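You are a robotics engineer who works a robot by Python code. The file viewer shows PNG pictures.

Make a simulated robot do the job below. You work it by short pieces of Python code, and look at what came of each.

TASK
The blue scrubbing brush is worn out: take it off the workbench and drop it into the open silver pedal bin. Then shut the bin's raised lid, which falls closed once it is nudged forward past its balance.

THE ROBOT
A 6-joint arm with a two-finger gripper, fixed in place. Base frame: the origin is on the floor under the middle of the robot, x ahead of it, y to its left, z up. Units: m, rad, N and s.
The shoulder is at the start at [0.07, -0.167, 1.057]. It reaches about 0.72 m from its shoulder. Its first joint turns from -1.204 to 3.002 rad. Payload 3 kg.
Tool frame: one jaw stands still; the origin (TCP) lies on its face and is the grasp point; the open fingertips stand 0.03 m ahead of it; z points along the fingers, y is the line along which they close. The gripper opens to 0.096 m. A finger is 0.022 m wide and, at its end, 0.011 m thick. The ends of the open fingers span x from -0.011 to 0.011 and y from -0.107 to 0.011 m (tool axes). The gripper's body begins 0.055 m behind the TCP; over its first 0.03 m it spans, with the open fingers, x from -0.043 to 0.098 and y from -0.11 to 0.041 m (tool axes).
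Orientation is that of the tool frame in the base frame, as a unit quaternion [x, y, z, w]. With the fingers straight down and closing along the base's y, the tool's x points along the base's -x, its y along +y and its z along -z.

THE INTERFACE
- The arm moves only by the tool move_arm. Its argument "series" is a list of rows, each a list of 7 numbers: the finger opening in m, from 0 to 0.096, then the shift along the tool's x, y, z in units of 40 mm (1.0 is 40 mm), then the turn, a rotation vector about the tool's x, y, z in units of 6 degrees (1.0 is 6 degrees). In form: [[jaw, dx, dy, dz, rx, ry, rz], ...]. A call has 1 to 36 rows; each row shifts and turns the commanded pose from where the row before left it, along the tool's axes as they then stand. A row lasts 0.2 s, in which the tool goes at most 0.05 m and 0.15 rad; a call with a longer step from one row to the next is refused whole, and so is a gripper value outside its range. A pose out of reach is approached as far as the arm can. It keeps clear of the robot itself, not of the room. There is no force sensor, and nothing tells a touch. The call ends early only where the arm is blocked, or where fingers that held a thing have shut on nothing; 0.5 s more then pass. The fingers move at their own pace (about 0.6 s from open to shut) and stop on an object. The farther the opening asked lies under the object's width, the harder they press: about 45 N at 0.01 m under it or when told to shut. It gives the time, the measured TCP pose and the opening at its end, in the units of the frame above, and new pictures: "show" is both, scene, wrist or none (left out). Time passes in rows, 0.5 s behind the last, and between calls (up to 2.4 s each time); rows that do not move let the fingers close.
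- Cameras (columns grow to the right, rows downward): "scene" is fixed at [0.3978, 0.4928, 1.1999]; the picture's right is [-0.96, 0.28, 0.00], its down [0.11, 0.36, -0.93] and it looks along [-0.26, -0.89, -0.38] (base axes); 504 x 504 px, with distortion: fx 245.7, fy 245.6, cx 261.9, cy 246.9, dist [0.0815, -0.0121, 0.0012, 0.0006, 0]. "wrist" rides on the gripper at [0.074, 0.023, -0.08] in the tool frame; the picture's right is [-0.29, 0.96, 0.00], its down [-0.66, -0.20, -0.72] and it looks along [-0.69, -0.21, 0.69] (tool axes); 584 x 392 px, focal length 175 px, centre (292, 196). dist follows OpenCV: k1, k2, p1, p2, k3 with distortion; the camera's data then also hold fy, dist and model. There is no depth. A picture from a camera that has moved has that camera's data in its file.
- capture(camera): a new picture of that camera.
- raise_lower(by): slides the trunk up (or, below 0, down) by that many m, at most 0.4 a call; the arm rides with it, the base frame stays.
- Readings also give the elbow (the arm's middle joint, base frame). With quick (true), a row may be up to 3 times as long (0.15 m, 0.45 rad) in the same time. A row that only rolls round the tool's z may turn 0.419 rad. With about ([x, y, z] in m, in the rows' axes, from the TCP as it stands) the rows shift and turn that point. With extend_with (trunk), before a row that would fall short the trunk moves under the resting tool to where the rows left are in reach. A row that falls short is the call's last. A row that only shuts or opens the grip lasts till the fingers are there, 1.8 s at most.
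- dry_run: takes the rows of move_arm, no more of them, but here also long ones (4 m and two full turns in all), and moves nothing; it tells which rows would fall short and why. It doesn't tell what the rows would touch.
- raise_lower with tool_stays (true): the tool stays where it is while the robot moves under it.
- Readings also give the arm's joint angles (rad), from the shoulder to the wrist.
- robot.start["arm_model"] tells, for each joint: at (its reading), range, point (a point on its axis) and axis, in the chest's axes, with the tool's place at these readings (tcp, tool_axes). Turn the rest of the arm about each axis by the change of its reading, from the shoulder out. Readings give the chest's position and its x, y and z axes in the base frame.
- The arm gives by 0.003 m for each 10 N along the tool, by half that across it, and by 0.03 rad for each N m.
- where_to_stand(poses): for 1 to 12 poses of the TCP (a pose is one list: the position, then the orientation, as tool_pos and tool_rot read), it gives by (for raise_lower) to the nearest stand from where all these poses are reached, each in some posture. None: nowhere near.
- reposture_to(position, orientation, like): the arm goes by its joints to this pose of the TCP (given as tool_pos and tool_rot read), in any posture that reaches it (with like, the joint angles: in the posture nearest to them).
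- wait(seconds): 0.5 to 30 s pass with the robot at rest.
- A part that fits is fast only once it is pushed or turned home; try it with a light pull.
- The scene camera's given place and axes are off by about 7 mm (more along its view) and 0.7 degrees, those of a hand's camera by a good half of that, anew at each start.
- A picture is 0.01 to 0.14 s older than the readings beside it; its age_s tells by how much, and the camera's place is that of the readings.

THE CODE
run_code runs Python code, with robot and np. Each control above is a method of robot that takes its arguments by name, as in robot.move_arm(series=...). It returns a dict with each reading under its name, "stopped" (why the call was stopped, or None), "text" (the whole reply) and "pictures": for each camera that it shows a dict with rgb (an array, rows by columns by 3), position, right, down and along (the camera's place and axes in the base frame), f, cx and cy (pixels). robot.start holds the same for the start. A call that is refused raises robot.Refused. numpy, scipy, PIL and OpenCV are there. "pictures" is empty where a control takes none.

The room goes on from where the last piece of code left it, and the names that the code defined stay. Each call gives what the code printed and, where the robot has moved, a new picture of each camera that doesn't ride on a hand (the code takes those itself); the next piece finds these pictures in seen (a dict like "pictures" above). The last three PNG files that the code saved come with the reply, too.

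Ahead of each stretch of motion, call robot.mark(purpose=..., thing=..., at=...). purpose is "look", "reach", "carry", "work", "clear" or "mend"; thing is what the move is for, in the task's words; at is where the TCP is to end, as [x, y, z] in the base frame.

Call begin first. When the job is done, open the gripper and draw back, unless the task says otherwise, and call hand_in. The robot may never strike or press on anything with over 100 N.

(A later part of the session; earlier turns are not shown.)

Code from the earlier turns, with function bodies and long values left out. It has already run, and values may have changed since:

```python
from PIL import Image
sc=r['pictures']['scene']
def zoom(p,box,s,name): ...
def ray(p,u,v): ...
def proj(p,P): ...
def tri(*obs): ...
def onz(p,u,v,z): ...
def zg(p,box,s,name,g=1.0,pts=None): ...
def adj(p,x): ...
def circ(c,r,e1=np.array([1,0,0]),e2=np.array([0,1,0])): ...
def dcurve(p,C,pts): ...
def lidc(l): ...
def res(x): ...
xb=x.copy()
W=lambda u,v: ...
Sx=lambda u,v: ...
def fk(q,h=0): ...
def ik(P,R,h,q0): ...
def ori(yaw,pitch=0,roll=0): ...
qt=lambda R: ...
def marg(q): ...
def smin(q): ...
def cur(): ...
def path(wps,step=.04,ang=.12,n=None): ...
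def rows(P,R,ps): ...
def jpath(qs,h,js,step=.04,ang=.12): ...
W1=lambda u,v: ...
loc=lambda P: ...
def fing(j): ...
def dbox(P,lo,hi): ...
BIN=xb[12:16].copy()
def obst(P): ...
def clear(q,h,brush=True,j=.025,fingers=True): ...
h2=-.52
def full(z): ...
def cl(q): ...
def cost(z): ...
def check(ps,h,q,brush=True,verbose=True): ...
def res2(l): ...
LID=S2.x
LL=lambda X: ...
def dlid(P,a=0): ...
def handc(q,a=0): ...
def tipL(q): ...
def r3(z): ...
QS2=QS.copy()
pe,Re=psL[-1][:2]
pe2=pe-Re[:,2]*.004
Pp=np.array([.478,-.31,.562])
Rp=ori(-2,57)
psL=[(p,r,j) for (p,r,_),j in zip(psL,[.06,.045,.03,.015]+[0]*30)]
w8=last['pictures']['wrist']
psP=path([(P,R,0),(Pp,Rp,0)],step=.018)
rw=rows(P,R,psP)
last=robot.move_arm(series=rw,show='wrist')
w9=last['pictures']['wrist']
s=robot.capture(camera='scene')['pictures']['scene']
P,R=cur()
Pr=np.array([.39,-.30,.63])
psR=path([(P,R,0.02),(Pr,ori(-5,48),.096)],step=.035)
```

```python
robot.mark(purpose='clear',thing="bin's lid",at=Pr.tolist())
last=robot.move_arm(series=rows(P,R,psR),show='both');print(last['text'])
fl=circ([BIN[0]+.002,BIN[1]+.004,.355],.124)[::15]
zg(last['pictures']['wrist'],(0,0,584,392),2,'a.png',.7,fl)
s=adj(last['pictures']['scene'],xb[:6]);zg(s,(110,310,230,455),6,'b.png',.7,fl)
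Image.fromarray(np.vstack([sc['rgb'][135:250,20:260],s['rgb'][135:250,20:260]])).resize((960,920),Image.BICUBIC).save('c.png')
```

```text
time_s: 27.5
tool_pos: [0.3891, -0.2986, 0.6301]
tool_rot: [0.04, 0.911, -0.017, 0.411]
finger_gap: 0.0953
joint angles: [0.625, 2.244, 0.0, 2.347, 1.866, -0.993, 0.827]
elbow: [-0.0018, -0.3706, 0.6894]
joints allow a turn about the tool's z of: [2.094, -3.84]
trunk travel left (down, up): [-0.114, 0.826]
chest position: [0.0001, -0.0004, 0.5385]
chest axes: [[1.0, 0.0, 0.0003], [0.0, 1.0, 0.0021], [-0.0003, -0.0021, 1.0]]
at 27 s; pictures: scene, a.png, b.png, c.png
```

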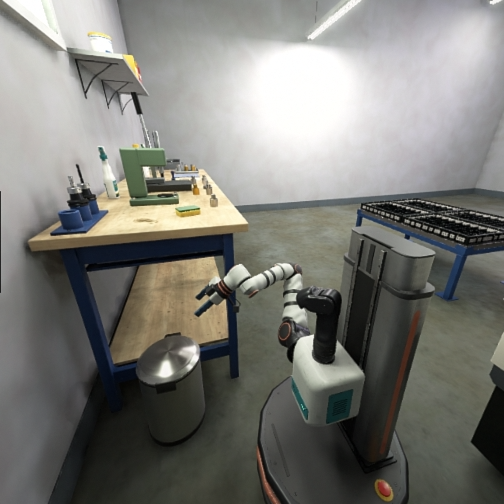

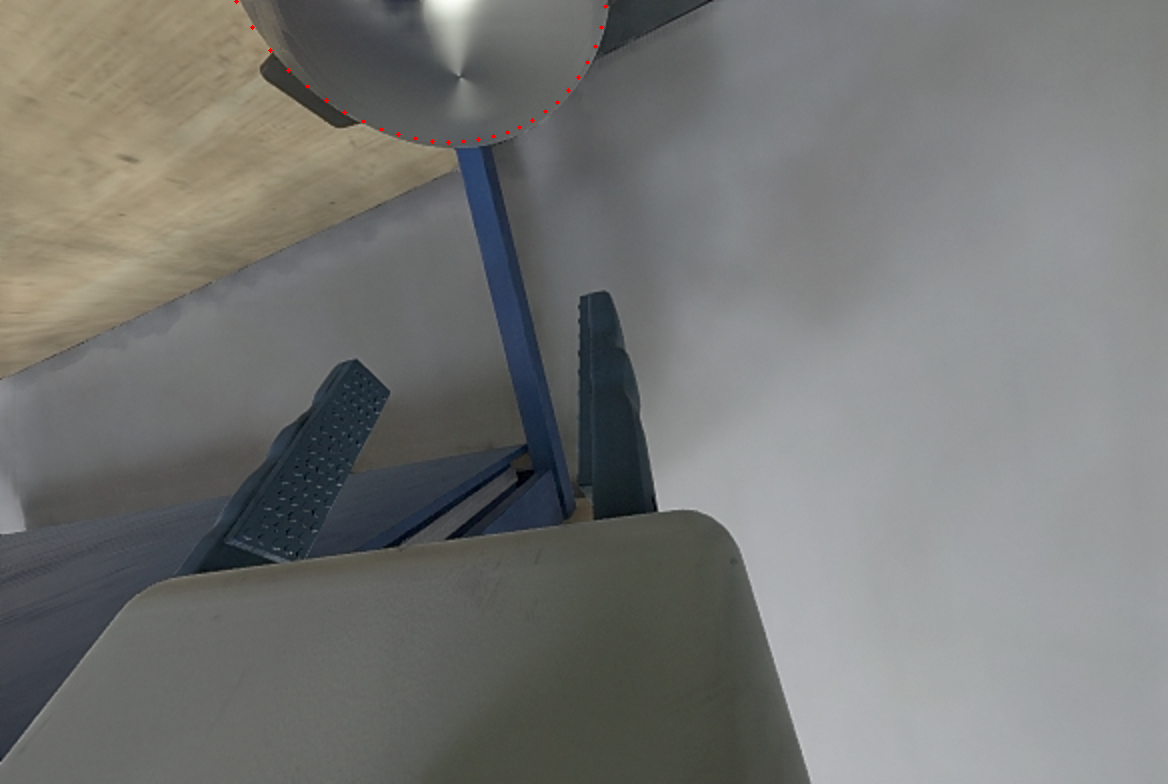

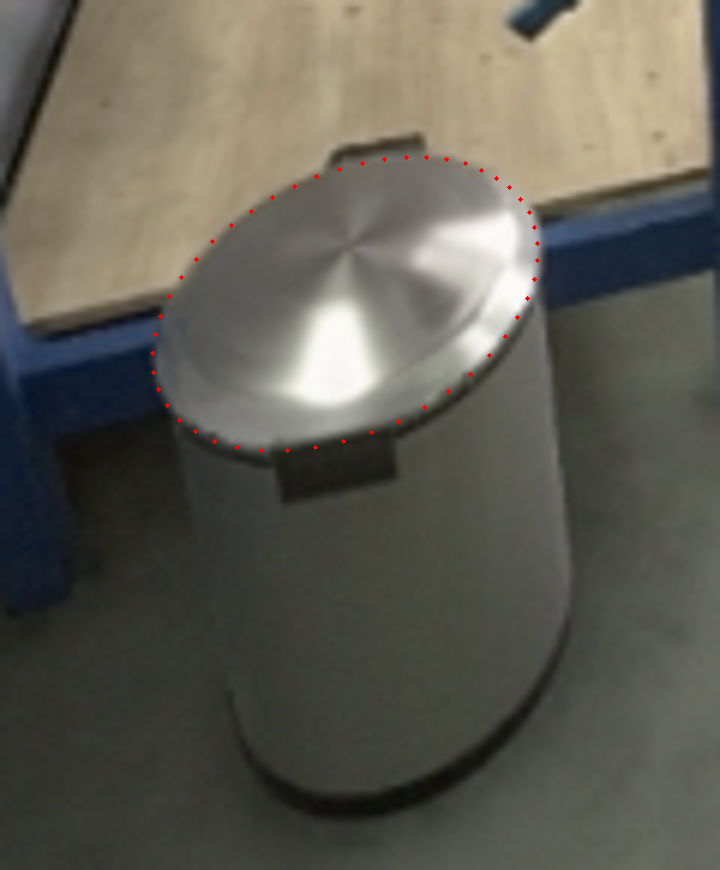

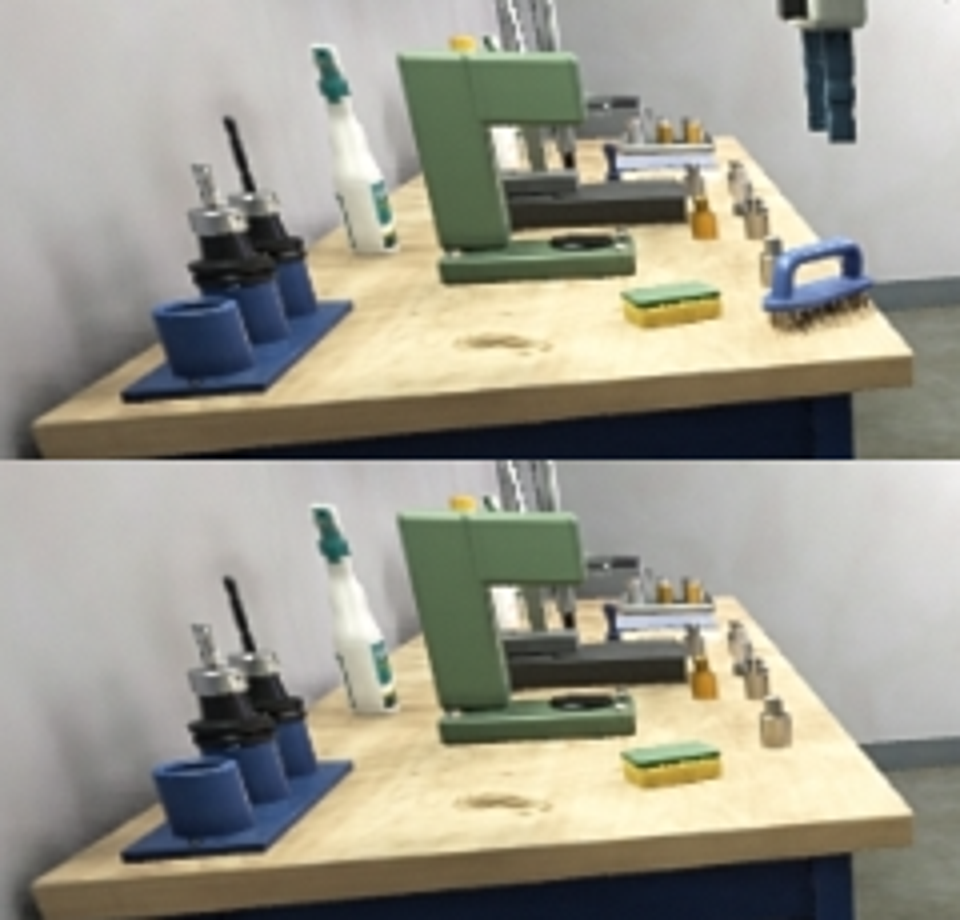

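Request:
hand_in()

```text
Handed in.
```

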